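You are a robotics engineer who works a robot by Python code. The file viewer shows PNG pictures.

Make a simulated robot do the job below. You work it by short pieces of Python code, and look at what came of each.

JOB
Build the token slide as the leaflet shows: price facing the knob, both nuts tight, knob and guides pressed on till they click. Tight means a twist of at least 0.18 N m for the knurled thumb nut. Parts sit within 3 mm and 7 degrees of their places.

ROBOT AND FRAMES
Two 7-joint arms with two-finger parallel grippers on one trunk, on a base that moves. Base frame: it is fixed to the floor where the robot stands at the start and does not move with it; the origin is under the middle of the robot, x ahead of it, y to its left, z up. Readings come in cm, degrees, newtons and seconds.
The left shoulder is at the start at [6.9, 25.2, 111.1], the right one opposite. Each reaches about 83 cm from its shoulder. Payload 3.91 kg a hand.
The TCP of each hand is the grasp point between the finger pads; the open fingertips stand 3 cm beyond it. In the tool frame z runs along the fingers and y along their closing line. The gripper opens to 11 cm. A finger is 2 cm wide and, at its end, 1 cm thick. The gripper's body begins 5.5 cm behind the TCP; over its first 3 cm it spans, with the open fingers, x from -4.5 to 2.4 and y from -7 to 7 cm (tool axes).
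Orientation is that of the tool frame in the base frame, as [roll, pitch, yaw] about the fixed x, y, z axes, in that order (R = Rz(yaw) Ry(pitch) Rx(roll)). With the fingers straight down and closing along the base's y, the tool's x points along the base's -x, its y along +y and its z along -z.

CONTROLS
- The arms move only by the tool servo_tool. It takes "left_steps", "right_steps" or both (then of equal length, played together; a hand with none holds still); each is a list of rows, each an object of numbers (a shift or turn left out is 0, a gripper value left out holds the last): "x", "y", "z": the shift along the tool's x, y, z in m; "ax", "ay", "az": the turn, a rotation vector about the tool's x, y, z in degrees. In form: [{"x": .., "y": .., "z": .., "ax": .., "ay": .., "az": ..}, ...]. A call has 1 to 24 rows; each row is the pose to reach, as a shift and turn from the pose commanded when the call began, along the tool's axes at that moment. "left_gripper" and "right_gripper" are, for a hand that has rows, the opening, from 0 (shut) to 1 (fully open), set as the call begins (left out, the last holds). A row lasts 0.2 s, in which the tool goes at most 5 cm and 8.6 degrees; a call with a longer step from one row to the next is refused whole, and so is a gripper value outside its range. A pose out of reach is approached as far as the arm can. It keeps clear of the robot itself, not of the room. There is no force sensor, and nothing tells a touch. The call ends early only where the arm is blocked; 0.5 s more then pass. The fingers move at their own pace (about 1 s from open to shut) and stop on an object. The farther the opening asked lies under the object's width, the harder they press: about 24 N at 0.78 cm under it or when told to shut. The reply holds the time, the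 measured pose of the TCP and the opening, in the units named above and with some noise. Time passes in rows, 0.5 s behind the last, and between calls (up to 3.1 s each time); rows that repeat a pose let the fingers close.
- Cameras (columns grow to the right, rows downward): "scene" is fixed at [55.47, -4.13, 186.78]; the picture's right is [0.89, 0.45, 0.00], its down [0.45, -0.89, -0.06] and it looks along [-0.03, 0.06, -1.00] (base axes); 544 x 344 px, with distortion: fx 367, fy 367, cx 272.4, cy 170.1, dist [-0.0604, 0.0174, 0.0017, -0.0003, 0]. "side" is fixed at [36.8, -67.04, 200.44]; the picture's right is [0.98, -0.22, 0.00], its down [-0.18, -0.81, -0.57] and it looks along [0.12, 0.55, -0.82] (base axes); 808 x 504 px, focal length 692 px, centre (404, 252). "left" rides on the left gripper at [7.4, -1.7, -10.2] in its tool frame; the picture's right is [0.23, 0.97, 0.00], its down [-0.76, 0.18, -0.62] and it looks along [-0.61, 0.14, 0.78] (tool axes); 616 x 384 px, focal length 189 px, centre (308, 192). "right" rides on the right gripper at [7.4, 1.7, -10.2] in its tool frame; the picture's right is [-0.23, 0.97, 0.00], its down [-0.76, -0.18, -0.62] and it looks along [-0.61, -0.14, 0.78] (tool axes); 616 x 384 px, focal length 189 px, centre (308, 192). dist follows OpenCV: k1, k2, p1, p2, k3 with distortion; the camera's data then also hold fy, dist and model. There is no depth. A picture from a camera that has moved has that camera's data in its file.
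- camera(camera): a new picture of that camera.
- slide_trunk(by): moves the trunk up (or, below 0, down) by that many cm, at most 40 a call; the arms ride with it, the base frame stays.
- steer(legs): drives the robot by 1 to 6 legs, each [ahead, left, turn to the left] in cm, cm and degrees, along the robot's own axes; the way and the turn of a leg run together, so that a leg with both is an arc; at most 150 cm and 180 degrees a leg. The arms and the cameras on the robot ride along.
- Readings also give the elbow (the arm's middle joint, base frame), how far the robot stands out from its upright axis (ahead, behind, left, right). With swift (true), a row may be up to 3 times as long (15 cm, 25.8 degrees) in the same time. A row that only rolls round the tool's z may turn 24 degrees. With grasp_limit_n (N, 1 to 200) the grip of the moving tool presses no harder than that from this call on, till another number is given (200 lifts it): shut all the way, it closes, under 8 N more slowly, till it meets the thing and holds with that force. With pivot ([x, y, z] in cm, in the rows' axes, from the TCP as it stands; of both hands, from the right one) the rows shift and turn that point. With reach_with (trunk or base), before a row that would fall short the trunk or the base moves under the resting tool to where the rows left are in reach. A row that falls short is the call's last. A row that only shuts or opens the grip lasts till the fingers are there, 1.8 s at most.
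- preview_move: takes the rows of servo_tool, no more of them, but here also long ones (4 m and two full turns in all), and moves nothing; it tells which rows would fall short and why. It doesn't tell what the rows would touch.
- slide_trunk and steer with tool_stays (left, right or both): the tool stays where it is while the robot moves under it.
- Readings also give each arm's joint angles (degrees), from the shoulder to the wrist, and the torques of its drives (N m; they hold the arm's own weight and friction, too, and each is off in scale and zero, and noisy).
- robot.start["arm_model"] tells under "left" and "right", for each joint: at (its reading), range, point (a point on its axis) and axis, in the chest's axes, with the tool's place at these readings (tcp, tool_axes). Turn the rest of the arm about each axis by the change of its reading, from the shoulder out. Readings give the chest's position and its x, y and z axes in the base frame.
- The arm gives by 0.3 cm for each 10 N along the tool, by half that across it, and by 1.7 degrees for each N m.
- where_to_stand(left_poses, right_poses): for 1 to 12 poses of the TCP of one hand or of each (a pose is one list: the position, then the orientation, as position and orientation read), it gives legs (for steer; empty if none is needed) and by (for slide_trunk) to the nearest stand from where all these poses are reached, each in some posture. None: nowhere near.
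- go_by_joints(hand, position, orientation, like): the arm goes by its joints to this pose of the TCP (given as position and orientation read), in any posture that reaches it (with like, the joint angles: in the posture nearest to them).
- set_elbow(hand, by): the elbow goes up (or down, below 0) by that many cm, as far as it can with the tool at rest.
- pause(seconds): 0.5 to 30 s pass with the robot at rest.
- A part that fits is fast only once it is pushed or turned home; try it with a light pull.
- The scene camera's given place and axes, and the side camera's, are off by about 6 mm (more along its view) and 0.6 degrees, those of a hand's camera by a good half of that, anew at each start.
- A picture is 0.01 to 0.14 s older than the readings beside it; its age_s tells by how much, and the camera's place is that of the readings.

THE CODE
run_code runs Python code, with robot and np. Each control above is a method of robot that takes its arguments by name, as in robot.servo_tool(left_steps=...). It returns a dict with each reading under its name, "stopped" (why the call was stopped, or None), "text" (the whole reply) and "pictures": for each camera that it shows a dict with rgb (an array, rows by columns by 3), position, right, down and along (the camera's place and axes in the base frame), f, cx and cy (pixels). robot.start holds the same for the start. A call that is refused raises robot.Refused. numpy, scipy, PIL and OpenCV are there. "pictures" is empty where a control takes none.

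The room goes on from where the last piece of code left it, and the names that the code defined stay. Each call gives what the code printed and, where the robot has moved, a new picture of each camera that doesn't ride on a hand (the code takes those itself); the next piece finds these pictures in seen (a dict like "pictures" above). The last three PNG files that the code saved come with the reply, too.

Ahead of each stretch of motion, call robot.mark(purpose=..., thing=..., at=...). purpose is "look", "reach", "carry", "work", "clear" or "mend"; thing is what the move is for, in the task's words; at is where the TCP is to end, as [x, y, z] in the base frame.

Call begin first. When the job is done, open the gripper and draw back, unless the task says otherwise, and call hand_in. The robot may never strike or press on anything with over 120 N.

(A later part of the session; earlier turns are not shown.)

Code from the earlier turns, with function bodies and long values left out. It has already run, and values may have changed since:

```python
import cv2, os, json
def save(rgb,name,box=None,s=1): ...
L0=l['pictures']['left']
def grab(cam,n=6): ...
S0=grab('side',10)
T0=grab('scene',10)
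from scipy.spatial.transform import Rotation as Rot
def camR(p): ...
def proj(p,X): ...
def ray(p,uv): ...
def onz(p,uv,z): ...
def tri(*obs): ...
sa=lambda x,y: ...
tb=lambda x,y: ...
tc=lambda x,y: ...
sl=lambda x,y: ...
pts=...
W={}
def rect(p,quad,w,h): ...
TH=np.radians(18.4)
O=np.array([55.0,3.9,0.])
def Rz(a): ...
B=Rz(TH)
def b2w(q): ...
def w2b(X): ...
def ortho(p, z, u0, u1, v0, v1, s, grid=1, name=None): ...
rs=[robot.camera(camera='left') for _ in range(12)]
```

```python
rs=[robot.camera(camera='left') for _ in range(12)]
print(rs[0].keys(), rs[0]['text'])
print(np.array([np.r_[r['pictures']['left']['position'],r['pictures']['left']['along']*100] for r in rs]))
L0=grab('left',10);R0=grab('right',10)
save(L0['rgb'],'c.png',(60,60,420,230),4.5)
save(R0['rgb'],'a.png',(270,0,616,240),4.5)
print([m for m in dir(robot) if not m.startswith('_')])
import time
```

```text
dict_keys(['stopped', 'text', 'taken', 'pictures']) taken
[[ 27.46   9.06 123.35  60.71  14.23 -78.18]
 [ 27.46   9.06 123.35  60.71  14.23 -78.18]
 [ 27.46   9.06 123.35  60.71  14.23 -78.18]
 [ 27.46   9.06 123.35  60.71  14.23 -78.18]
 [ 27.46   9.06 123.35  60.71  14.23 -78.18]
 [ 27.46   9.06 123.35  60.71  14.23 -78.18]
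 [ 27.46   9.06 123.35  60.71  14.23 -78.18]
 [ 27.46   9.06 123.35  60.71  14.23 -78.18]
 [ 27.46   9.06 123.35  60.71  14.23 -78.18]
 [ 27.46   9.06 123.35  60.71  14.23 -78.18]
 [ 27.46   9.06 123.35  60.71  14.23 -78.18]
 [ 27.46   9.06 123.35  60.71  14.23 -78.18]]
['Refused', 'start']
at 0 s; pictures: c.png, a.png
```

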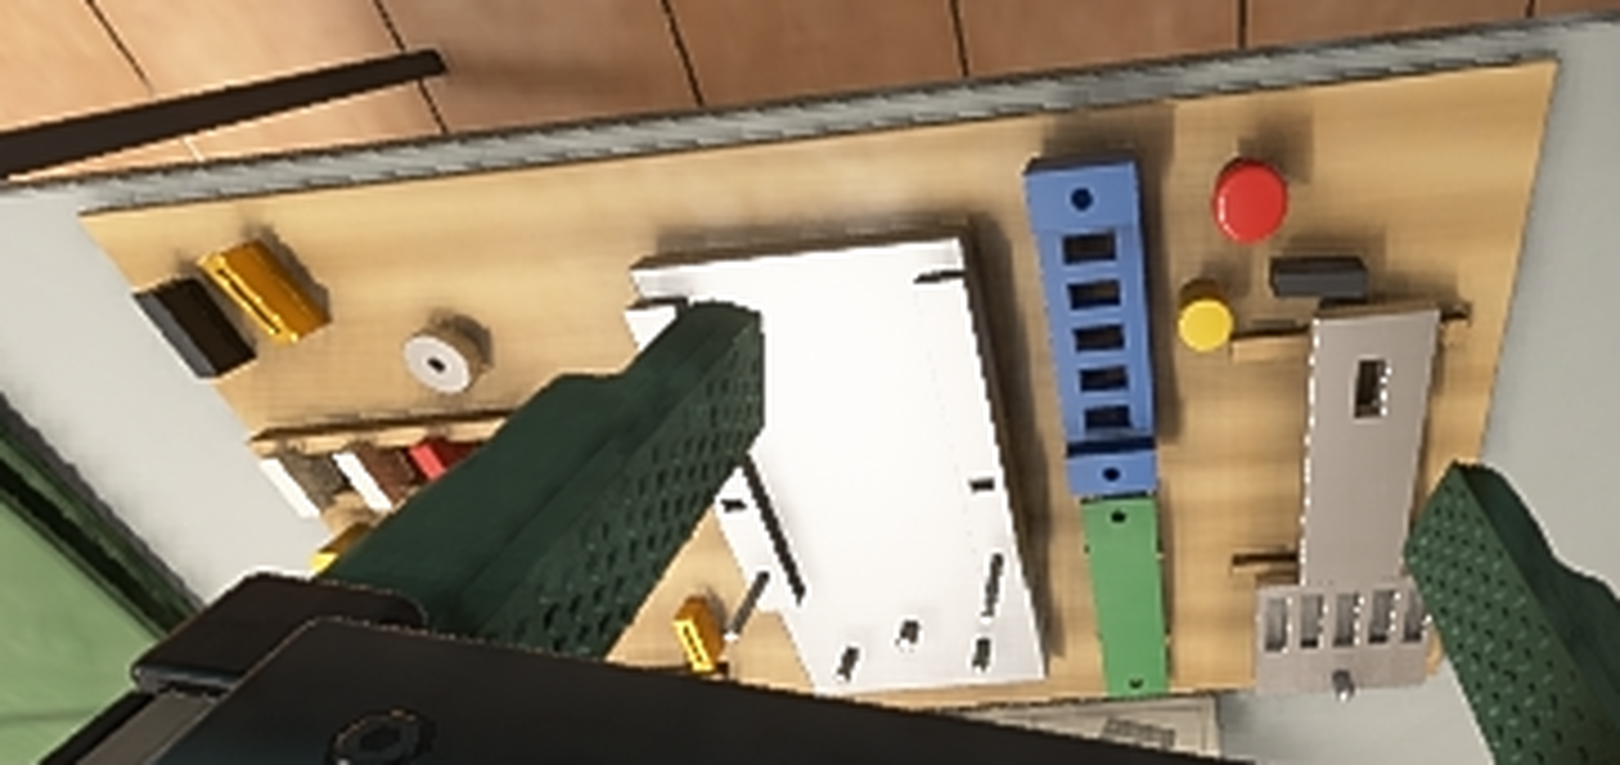

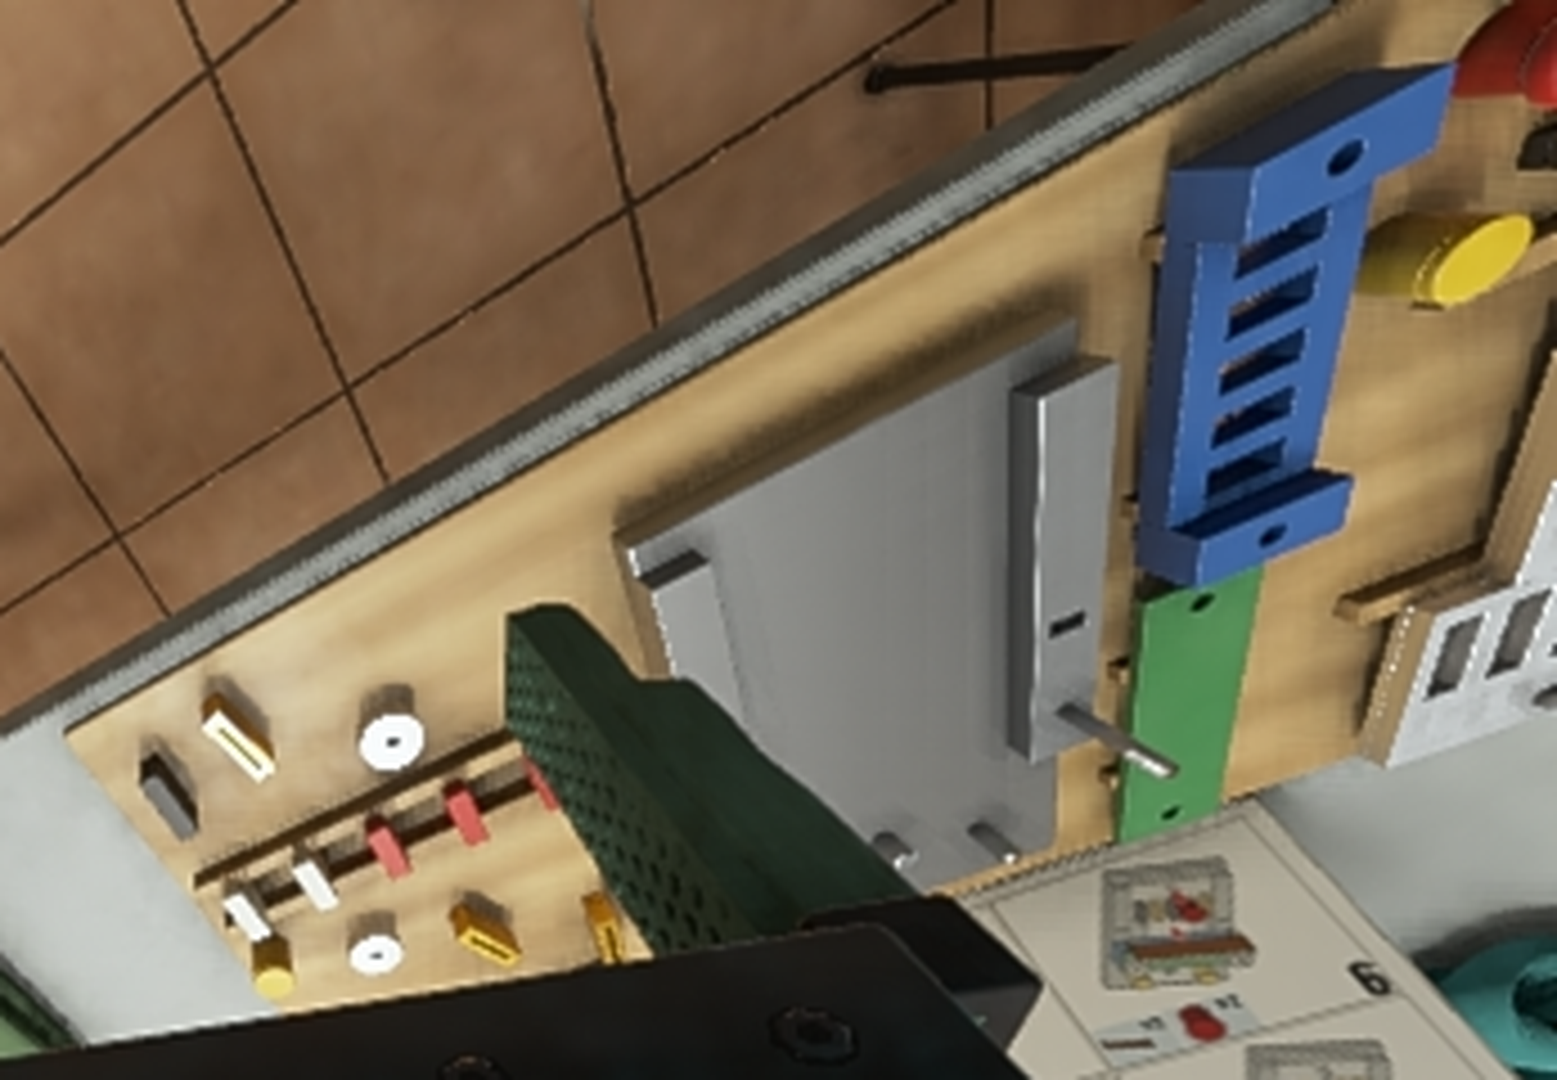

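```python
def Rtool(psi,tilt=0):
    return Rot.from_euler('xyz',[180,0,180+18.4+psi],degrees=True).as_matrix()
def pose6(u,v,z,psi):
    e=Rot.from_matrix(Rtool(psi)).as_euler('xyz',degrees=True)
    return [float(x) for x in np.r_[b2w([u,v,z]),e]]
LP=[pose6(2,23.3,89.5,0),pose6(2,23.3,98,0),pose6(-4,0,89.5,-180),pose6(-10.3,16.1,90,0),pose6(6.5,3.8,90,0),pose6(-14.7,17.9,90,0),pose6(5,11.7,89,0),pose6(0,0,93,-90),pose6(-10,11.7,90,0)]
RP=[pose6(-1.9,-27,90,0),pose6(6.5,-3.5,90,0),pose6(5,-12,89,90),pose6(-14.7,-22,89,90),pose6(9,-19,91,90),pose6(9,-19,99,90),pose6(0,5.7,95,0),pose6(0,3.8,94,90),pose6(-8,3.8,91,90)]
print(robot.where_to_stand(left_poses=LP,right_poses=RP))
for p in LP+RP: print(np.round(p,1), np.linalg.norm(np.array(p[:3])+[0,0,19]-np.array([6.9,25.2 if p in LP else -25.2,111.1])).round(1))
print(tri((S0,(244,20)),(T0,(187,0))))
save(S0['rgb'],'a.png',(0,0,420,504),2.5);save(T0['rgb'],'b.png',(0,0,280,344),3.5)
```

```text
{'stopped': None, 'text': 'legs: [[15.0, 7.5, 0.0]]\nby: 10.0', 'legs': [[15.0, 7.5, 0.0]], 'by': 10.0, 'pictures': {}}
[  49.5   26.6   89.5 -180.     0.  -161.6] 42.7
[  49.5   26.6   98.  -180.     0.  -161.6] 43.1
[ 51.2   2.6  89.5 180.    0.   18.4] 49.8
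[  40.1   15.9   90.  -180.     0.  -161.6] 34.6
[  60.     9.6   90.  -180.     0.  -161.6] 55.4
[  35.4   16.2   90.  -180.     0.  -161.6] 29.9
[  56.1   16.6   89.  -180.     0.  -161.6] 50.0
[ 55.    3.9  93.  180.    0.  108.4] 52.6
[  41.8   11.8   90.  -180.     0.  -161.6] 37.4
[  61.7  -22.3   90.  -180.     0.  -161.6] 54.9
[  62.3    2.6   90.  -180.     0.  -161.6] 62.0
[ 63.5  -5.9  89.  180.    0.  -71.6] 59.9
[ 48.  -21.6  89.  180.    0.  -71.6] 41.4
[ 69.5 -11.3  91.  180.    0.  -71.6] 64.2
[ 69.5 -11.3  99.  180.    0.  -71.6] 64.5
[  53.2    9.3   95.  -180.     0.  -161.6] 57.8
[ 53.8   7.5  94.  180.    0.  -71.6] 57.2
[ 46.2   5.   91.  180.    0.  -71.6] 49.6
(array([ 33.36,  13.65, 141.11]), [array([5.5, 3. ]), array([-4. , -5.2])])
at 0 s; pictures: scene, side, a.png, b.png
```

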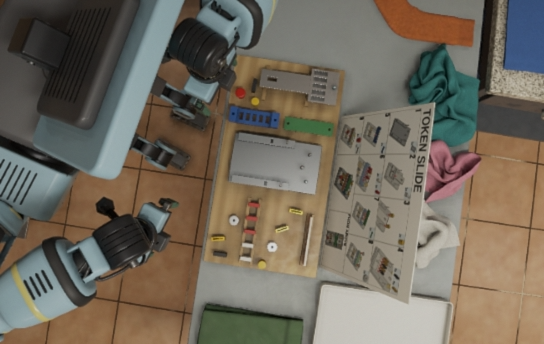

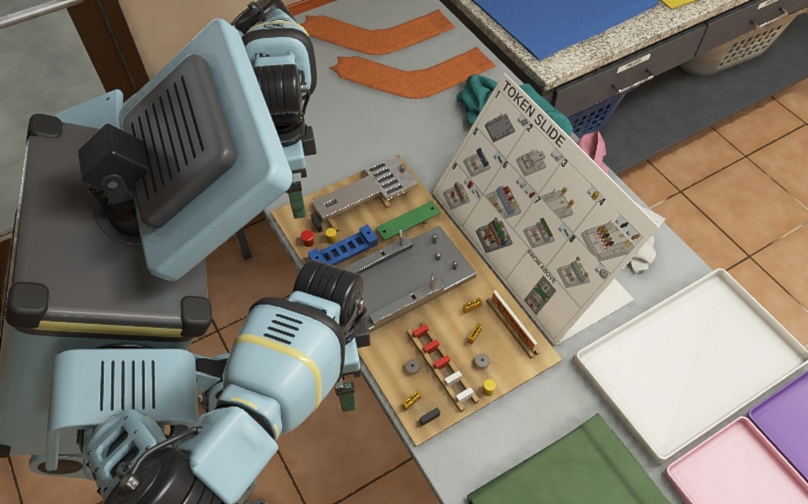

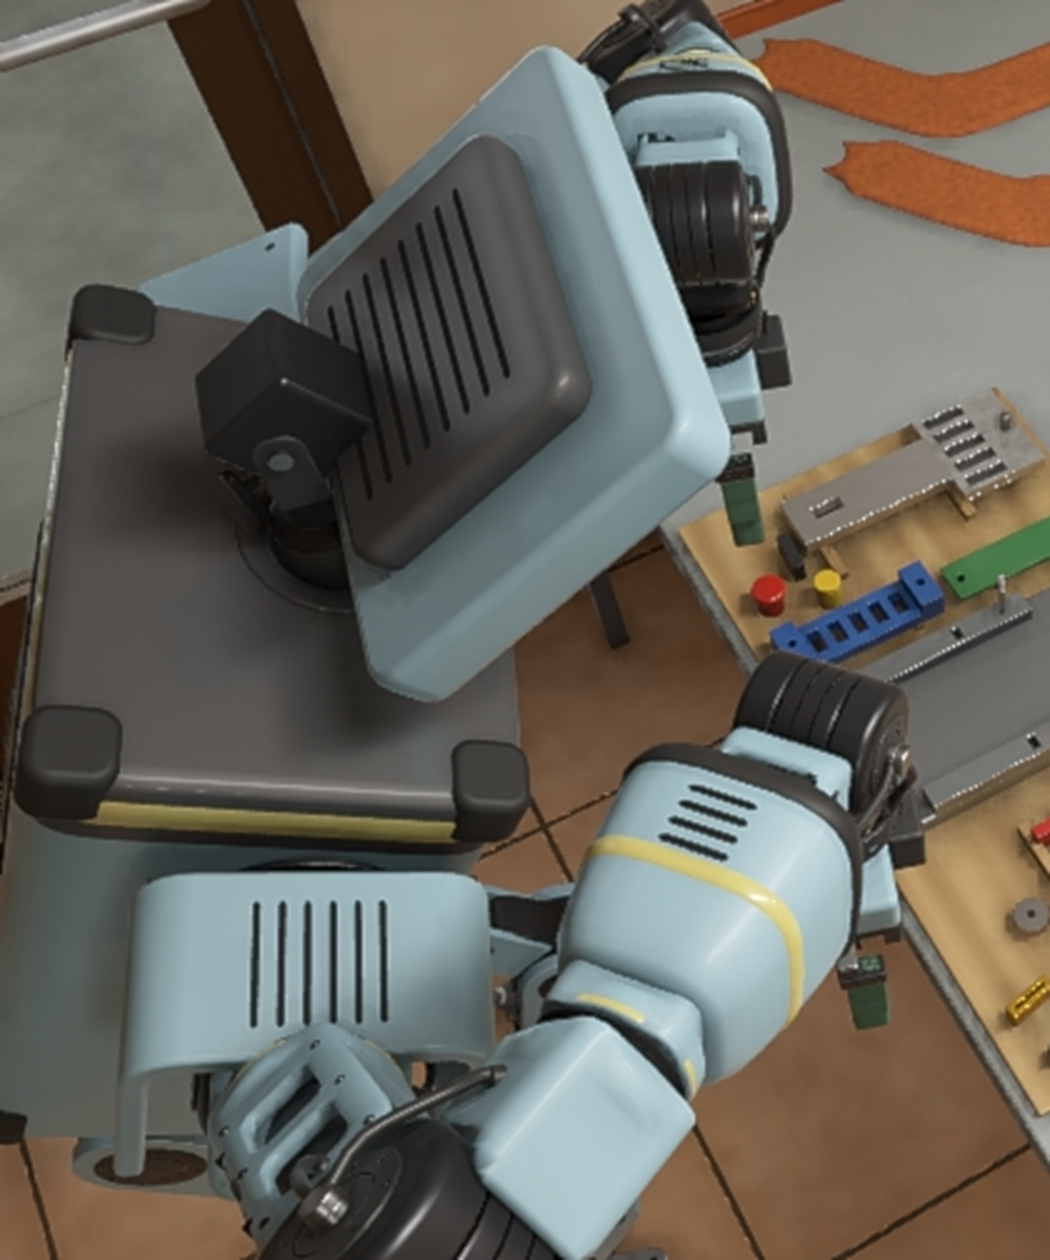

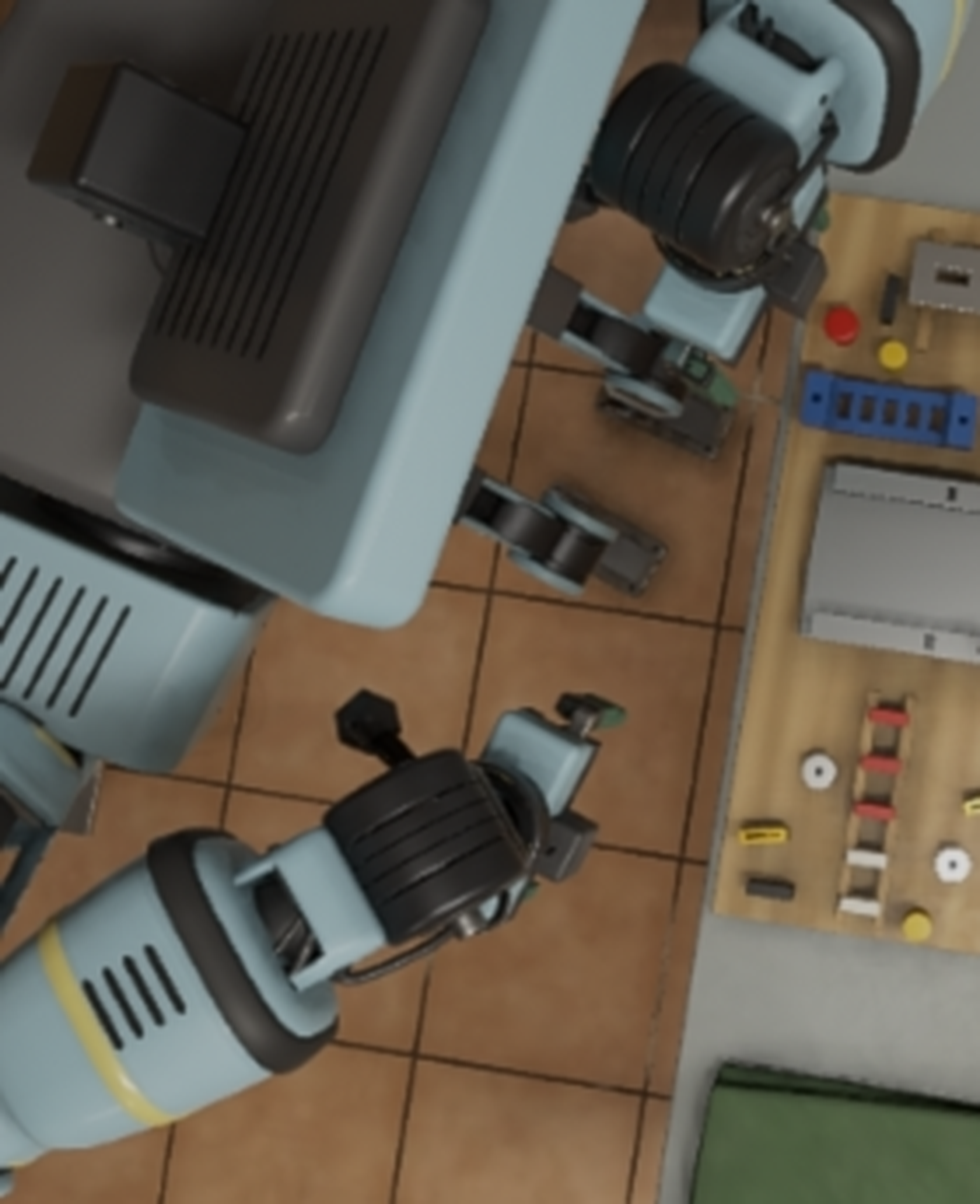

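```python
S0=grab('side',24); T0=grab('scene',24)
qs=[sl(421,66),sl(1195,835),sl(672,1422),sl(66,668)]; qt=[tc(720,75),tc(567,1283),tc(22,1065),tc(160,160)]
def leafcrop(p,quad,box,s):
    H=cv2.getPerspectiveTransform(np.float32(quad)-0.5,np.float32([[0,0],[1500,0],[1500,1100],[0,1100]]))
    A=np.array([[s,0,-s*box[0]],[0,s,-s*box[1]],[0,0,1.]])
    return cv2.warpPerspective(p['rgb'],A@H,(int((box[2]-box[0])*s),int((box[3]-box[1])*s)),flags=cv2.INTER_LANCZOS4)
bx=(1100,790,1310,1090)
save(np.hstack([leafcrop(S0,qs,bx,3.5),leafcrop(T0,qt,bx,3.5)]),'a.png')
bx=(390,430,750,760); bx2=(1110,110,1470,440)
save(np.hstack([leafcrop(S0,qs,bx,2.2),leafcrop(S0,qs,bx2,2.2)]),'b.png')
save(S0['rgb'],'c.png',(390,280,550,440),8)
```

```text
at 0 s; pictures: a.png, b.png, c.png
```

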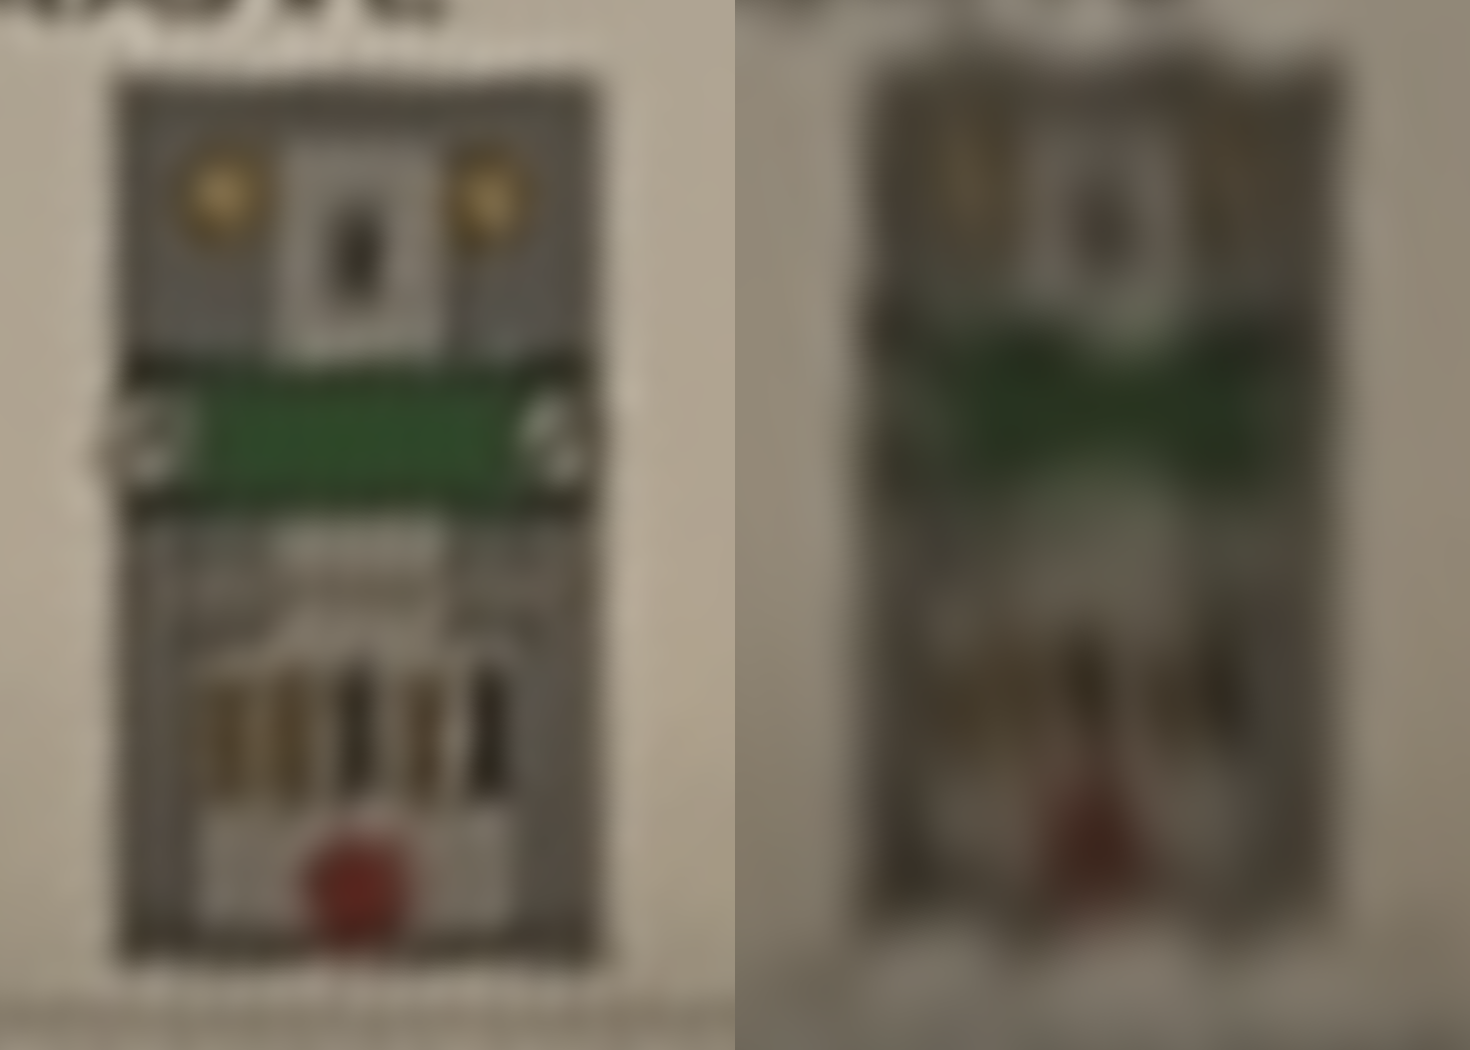

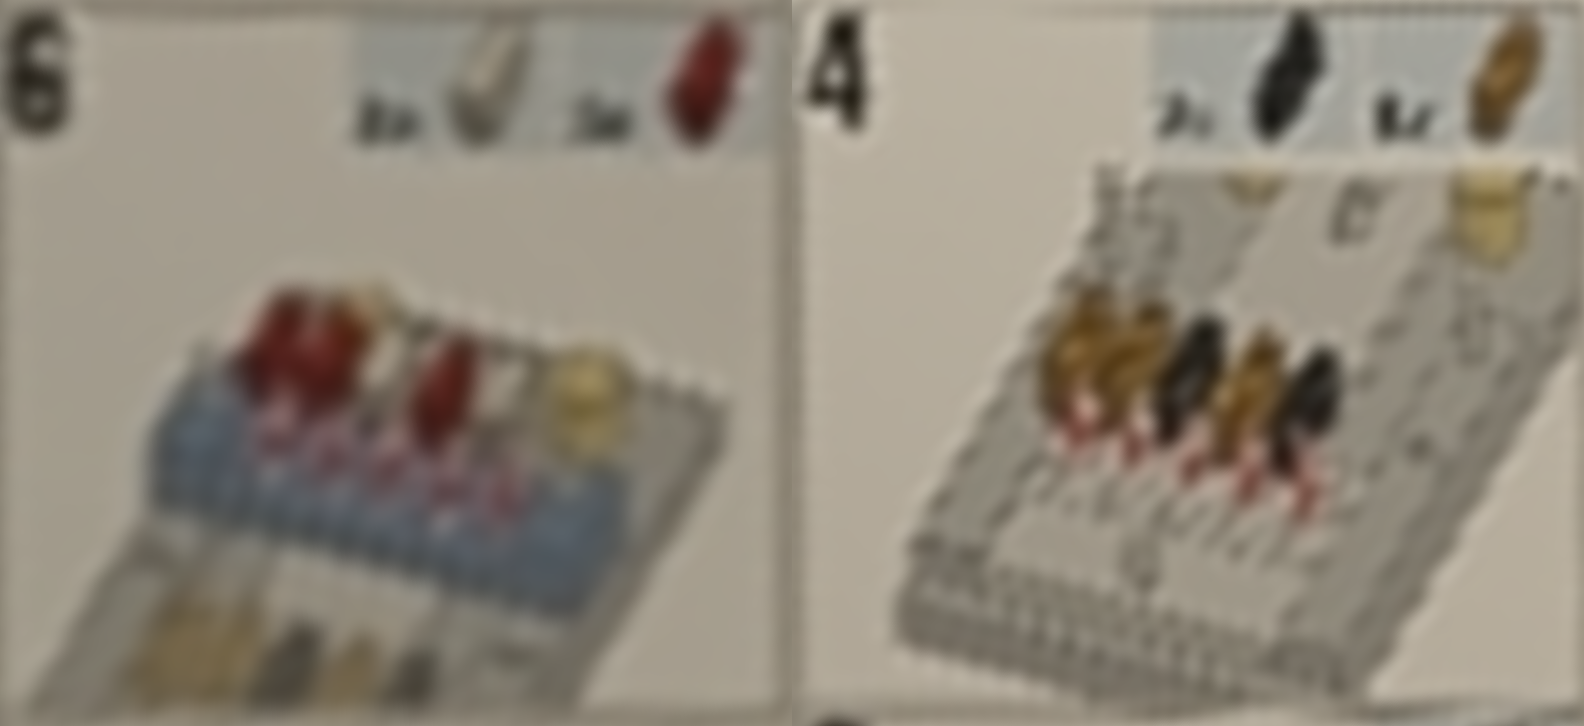

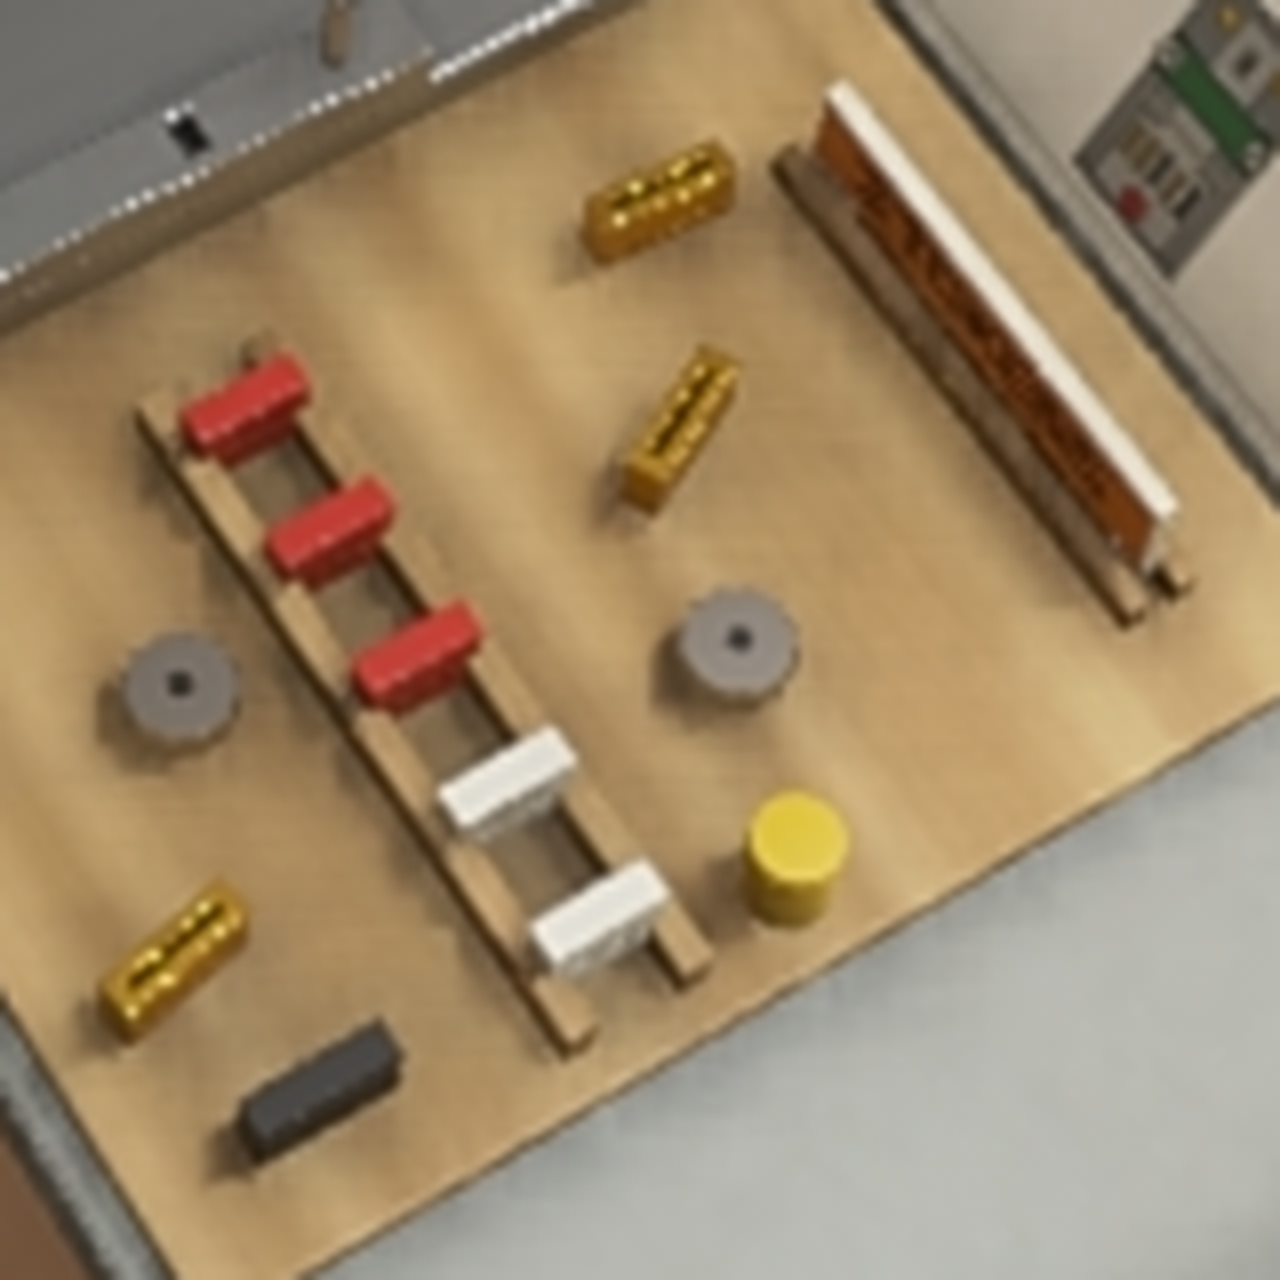

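```python
LOG=[]
def rd(r,h): return np.array(r[h+'_position'],float),Rot.from_euler('xyz',r[h+'_orientation'],degrees=True).as_matrix()
tgt=b2w([-52,-1,0])[:2]-np.array([-0.38,-0.13]); a=np.radians(18.3)
leg=Rz(-a/2-np.radians(.1))[:2,:2]@tgt*(a/2)/np.sin(a/2); print(tgt,leg)
robot.mark(purpose='reach',thing='slide',at=[float(x) for x in b2w([-16.7,9.9,113])])
r=robot.steer(legs=[[float(leg[0]),float(leg[1]),18.3]])
print(r['text']); LOG.append(r)
L1=grab('left',8);R1=grab('right',8)
save(L1['rgb'],'l.png',s=2); save(R1['rgb'],'r.png',s=2)
for h in ['left','right']: print(w2b(rd(r,h)[0]))
```

```text
[  6.35 -13.33] [  4.15 -14.24]
t: 2.0
left_position: [36.09, 7.86, 113.2]
left_orientation: [-179.9, 0.1, -161.7]
left_gripper_width: 10.98
left_joint angles: [135.3, 30.0, -66.9, 118.5, 118.8, -109.1, 96.5]
left_joint torques: [13.35, 0.72, 7.18, -3.69, 0.17, -0.01, 0.04]
left_elbow: [27.34, 35.17, 120.88]
right_position: [48.33, -22.66, 109.08]
right_orientation: [-179.9, 0.1, -161.8]
right_gripper_width: 10.98
right_joint angles: [5.9, 137.0, 44.9, 125.2, 131.9, -75.3, 57.4]
right_joint torques: [13.93, 4.29, 6.49, -2.44, -0.16, -0.18, 0.03]
right_elbow: [38.76, -51.21, 133.73]
trunk travel left (down, up): [-37.5, 13.9]
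robot x, y, heading: [6.19, -13.15, 18.4]
stands out: [43.1, 30.0, 46.7, 54.0]
chest position: [11.15, -11.74, 112.03]
chest axes: [[0.8311, 0.2738, -0.4841], [-0.3133, 0.9496, -0.0007], [0.4595, 0.1522, 0.875]]
[-16.69   9.73 113.2 ]
[-14.71 -23.1  109.08]
at 2 s; pictures: scene, side, l.png, r.png
```

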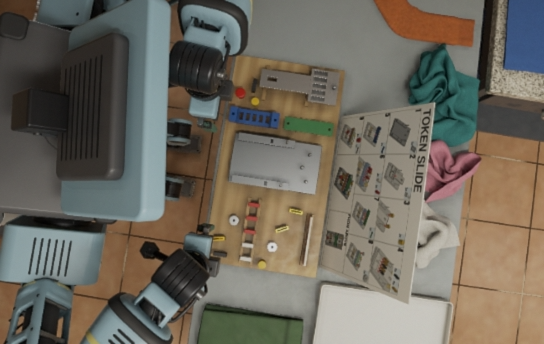

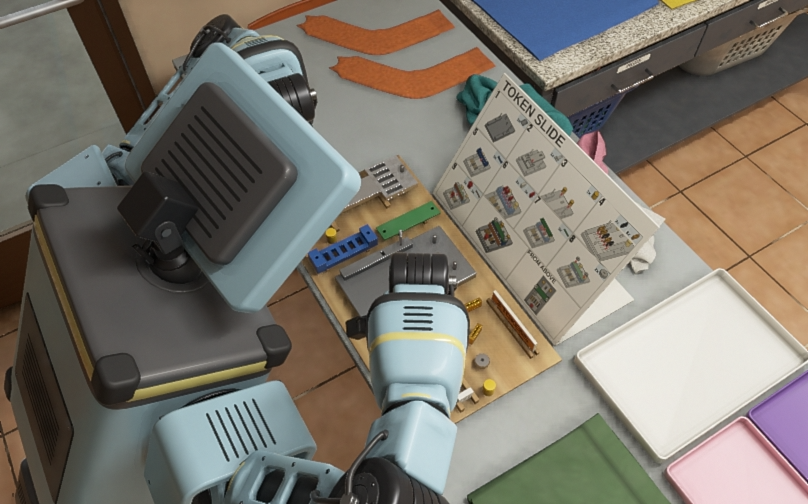

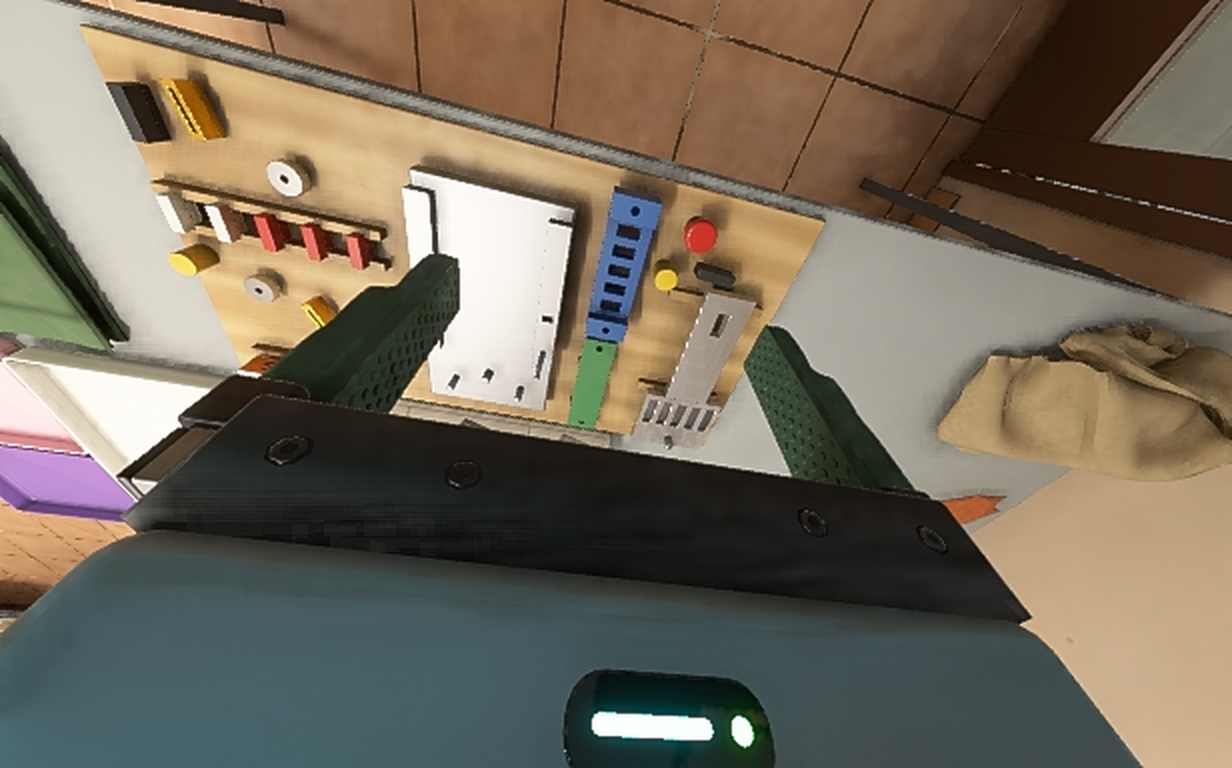

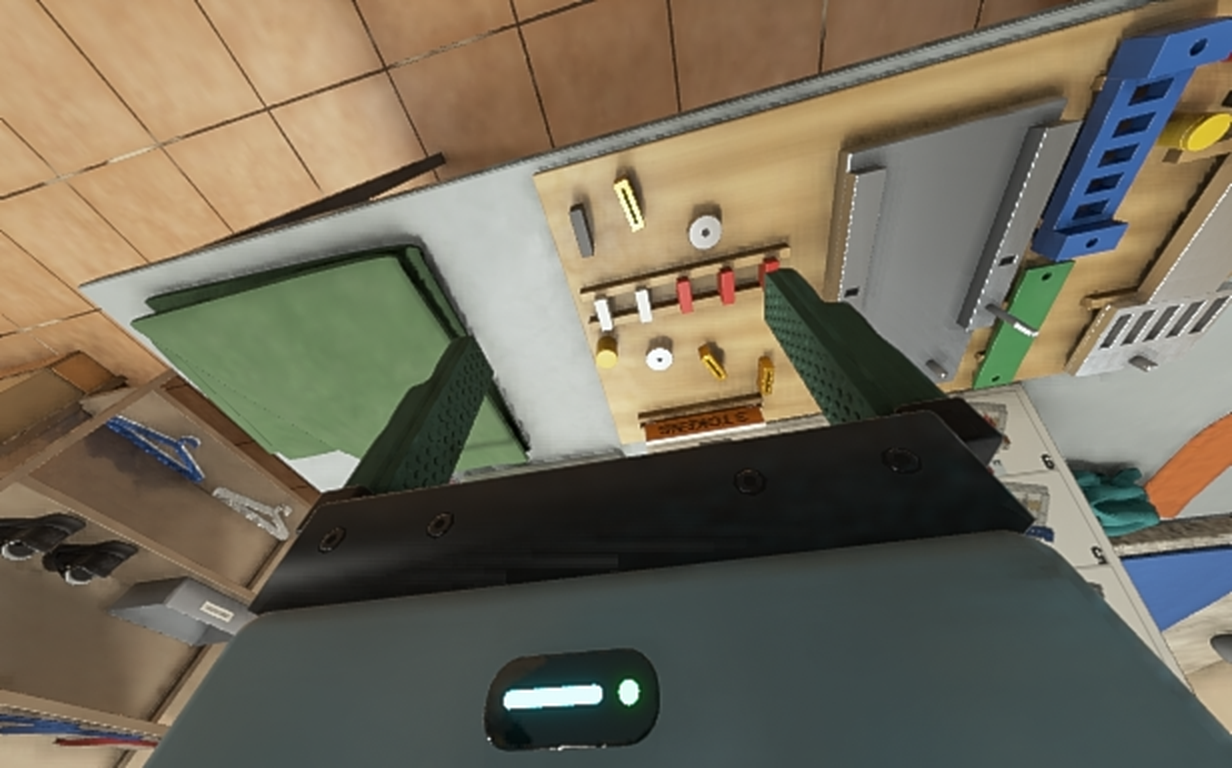

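```python
S1=grab('side',10); T1=grab('scene',10)
def mk(p,R): T=np.eye(4); T[:3,:3]=R; T[:3,3]=p; return T
def Tb(u,v,z,psi): return mk(b2w([u,v,z]),Rtool(psi))
def psi_of(R,near=0):
    a=np.degrees(np.arctan2(-R[1,0],-R[0,0]))-18.4
    return a+360*np.round((near-a)/360)
T00={h:mk(rd(r,h)[0],Rtool(-0.13)) for h in ['left','right']}   # estimate of the commanded pose at chain start
DEL={h:np.eye(4) for h in T00}; PSI={h:-0.13 for h in T00}
READ={h:[(np.eye(4),mk(*rd(r,h)),True)] for h in T00}
GR={'left':1.0,'right':1.0}
def CMD(h): return T00[h]@DEL[h]
def cur(h):
    T=CMD(h); return np.r_[w2b(T[:3,3]),psi_of(T[:3,:3],PSI[h])]
def path(start,wps,vmax=4.0,wmax=8.2,rnd=2.0,nmin=2,ease=True):
    # start, wps: (u,v,z,psi); corners rounded; returns poses, one per row
    Q=np.array([start]+list(wps),float); pts=[Q[0]]
    for i in range(1,len(Q)-1):
        a,b,c=Q[i-1],Q[i],Q[i+1]; la=np.linalg.norm((b-a)[:3])+1e-9; lc=np.linalg.norm((c-b)[:3])+1e-9
        p0=b+(a-b)*min(rnd/la,.5); p1=b+(c-b)*min(rnd/lc,.5)
        for t in np.linspace(0,1,12): pts.append((1-t)**2*p0+2*t*(1-t)*b+t*t*p1)
    pts.append(Q[-1]); pts=np.array(pts); d=np.diff(pts,axis=0)
    cost=np.maximum(np.linalg.norm(d[:,:3],axis=1)/vmax,np.abs(d[:,3])/wmax)+1e-9
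    s=np.r_[0,np.cumsum(cost)]; Ltot=s[-1]
    n=max(nmin,int(np.ceil(Ltot+(1.2 if ease else 0))))
    while True:
        w=np.ones(n)
        if ease and n>=3: w[0]=.55; w[-1]=.35; w[-2]=min(w[-2],.8)
        if Ltot/w.sum()<=1.0: break
        n+=1
    ss=np.cumsum(w)/w.sum()*Ltot
    return [np.array([np.interp(x,s,pts[:,k]) for k in range(4)]) for x in ss]
def rows_of(h,poses):
    Ti=np.linalg.inv(CMD(h)); rows=[]
    for q in poses:
        D=Ti@(q if np.ndim(q)==2 else Tb(*q)); rv=Rot.from_matrix(D[:3,:3]).as_rotvec(degrees=True)
        rows.append(dict(x=round(D[0,3]/100,6),y=round(D[1,3]/100,6),z=round(D[2,3]/100,6),ax=round(rv[0],4),ay=round(rv[1],4),az=round(rv[2],4)))
    return [{k:float(v) for k,v in x.items()} for x in rows]
def Drow(x): return mk(np.array([x['x'],x['y'],x['z']])*100,Rot.from_rotvec([x['ax'],x['ay'],x['az']],degrees=True).as_matrix())
def report(r,h):
    p,R=rd(r,h); T=CMD(h); e=(p-T[:3,3])@B; er=Rot.from_matrix(R@T[:3,:3].T).as_rotvec(degrees=True)@B
    print(h,'t',r['t'],'cmd',cur(h),'err',e,'rot',er,'w',r[h+'_gripper_width'],'\n   q',r[h+'_joint angles'],'tq',r[h+'_joint torques'],'elb',w2b(r[h+'_elbow']).round(0))
def run(left=None,right=None,lg=None,rg=None,free=True,quiet=False,**kw):
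    global last
    P={h:list(p) for h,p in (('left',left),('right',right)) if p is not None}; G={'left':lg,'right':rg}
    n=max(len(p) for p in P.values())
    for h in P: P[h]+= [P[h][-1]]*(n-len(P[h]))
    k=int(np.ceil(n/24)); cuts=np.linspace(0,n,k+1).round().astype(int)
    for a,b in zip(cuts[:-1],cuts[1:]):
        args=dict(kw); RW={}
        for h in P:
            RW[h]=rows_of(h,P[h][a:b]); args[h+'_steps']=RW[h]
            if G[h] is not None: args[h+'_gripper']=float(np.clip(G[h]/11.0,0,1)); GR[h]=G[h]
        r=robot.servo_tool(**args); LOG.append(r); last=r
        for h in P:
            DEL[h]=DEL[h]@Drow(RW[h][-1])
            q=P[h][b-1]; PSI[h]=q[3] if np.ndim(q)==1 else psi_of(q[:3,:3],PSI[h])
        for h in T00: READ[h].append((DEL[h].copy(),mk(*rd(r,h)),free or h not in P))
        if r['stopped']:
            print('STOPPED',r['stopped'],r['text']); break
    if not quiet:
        for h in P: report(r,h)
    return r
def go(h,wps,grip=None,free=True,kw={},**pk):
    ps=path(cur(h),wps,**pk)
    return run(**{h:ps,h[0]+'g':grip},free=free,**kw)
def prev(h,wps,**pk):
    ps=path(cur(h),wps,**pk); idx=np.unique(np.linspace(0,len(ps)-1,min(24,len(ps))).round().astype(int))
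    print(robot.preview_move(**{h+'_steps':rows_of(h,[ps[i] for i in idx])})['text'])
def mark(purpose,thing,q): robot.mark(purpose=purpose,thing=thing,at=[float(round(x,2)) for x in b2w(q[:3])])
V={}
def shot(h,name,n=6):
    p=grab(h,n); p['hand']=h; p['DEL']=DEL[h].copy(); p['meas']=mk(*rd(last,h)); p['w']=last[h+'_gripper_width']; p['q']=last[h+'_joint angles']; V[name]=p; return p
last=r
shot('left','L1');shot('right','R1')
prev('left',[(2,23.3,96,0),(2,23.3,89.5,0),(2,23.3,97,0),(-4,0,97,-180),(-4,0,90,-180)],rnd=0.01)
```

```text
every row is in reach
at 2 s; pictures: scene, side
```

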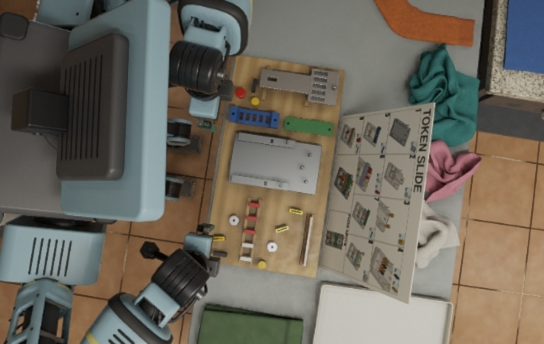

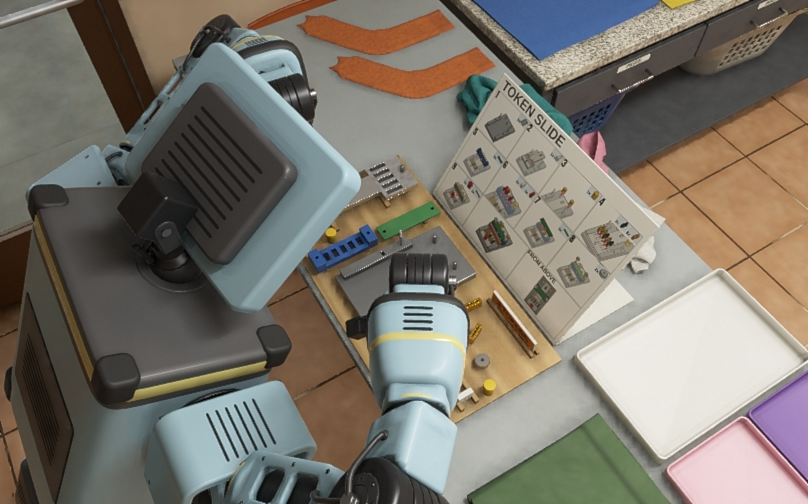

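```python
mark('reach','slide',(1.9,23.3,96))
go('left',[(0.5,22.3,102,0),(1.9,23.3,96,0)],grip=7.5,rnd=4)
p=shot('left','L2'); save(p['rgb'],'l.png',(0,0,616,260),2.6)
```

```text
left t 4.2 cmd [ 1.9 23.3 96.   0. ] err [-0.08  0.05 -0.1 ] rot [-0.   0.  -0.1] w 7.53 
   q [123.7, 45.5, -89.3, 97.3, 93.7, -93.5, 51.9] tq [16.37, 0.66, 9.17, -1.05, 0.12, -0.01, 0.06] elb [-19.  46. 113.]
at 4 s; pictures: scene, side, l.png
```

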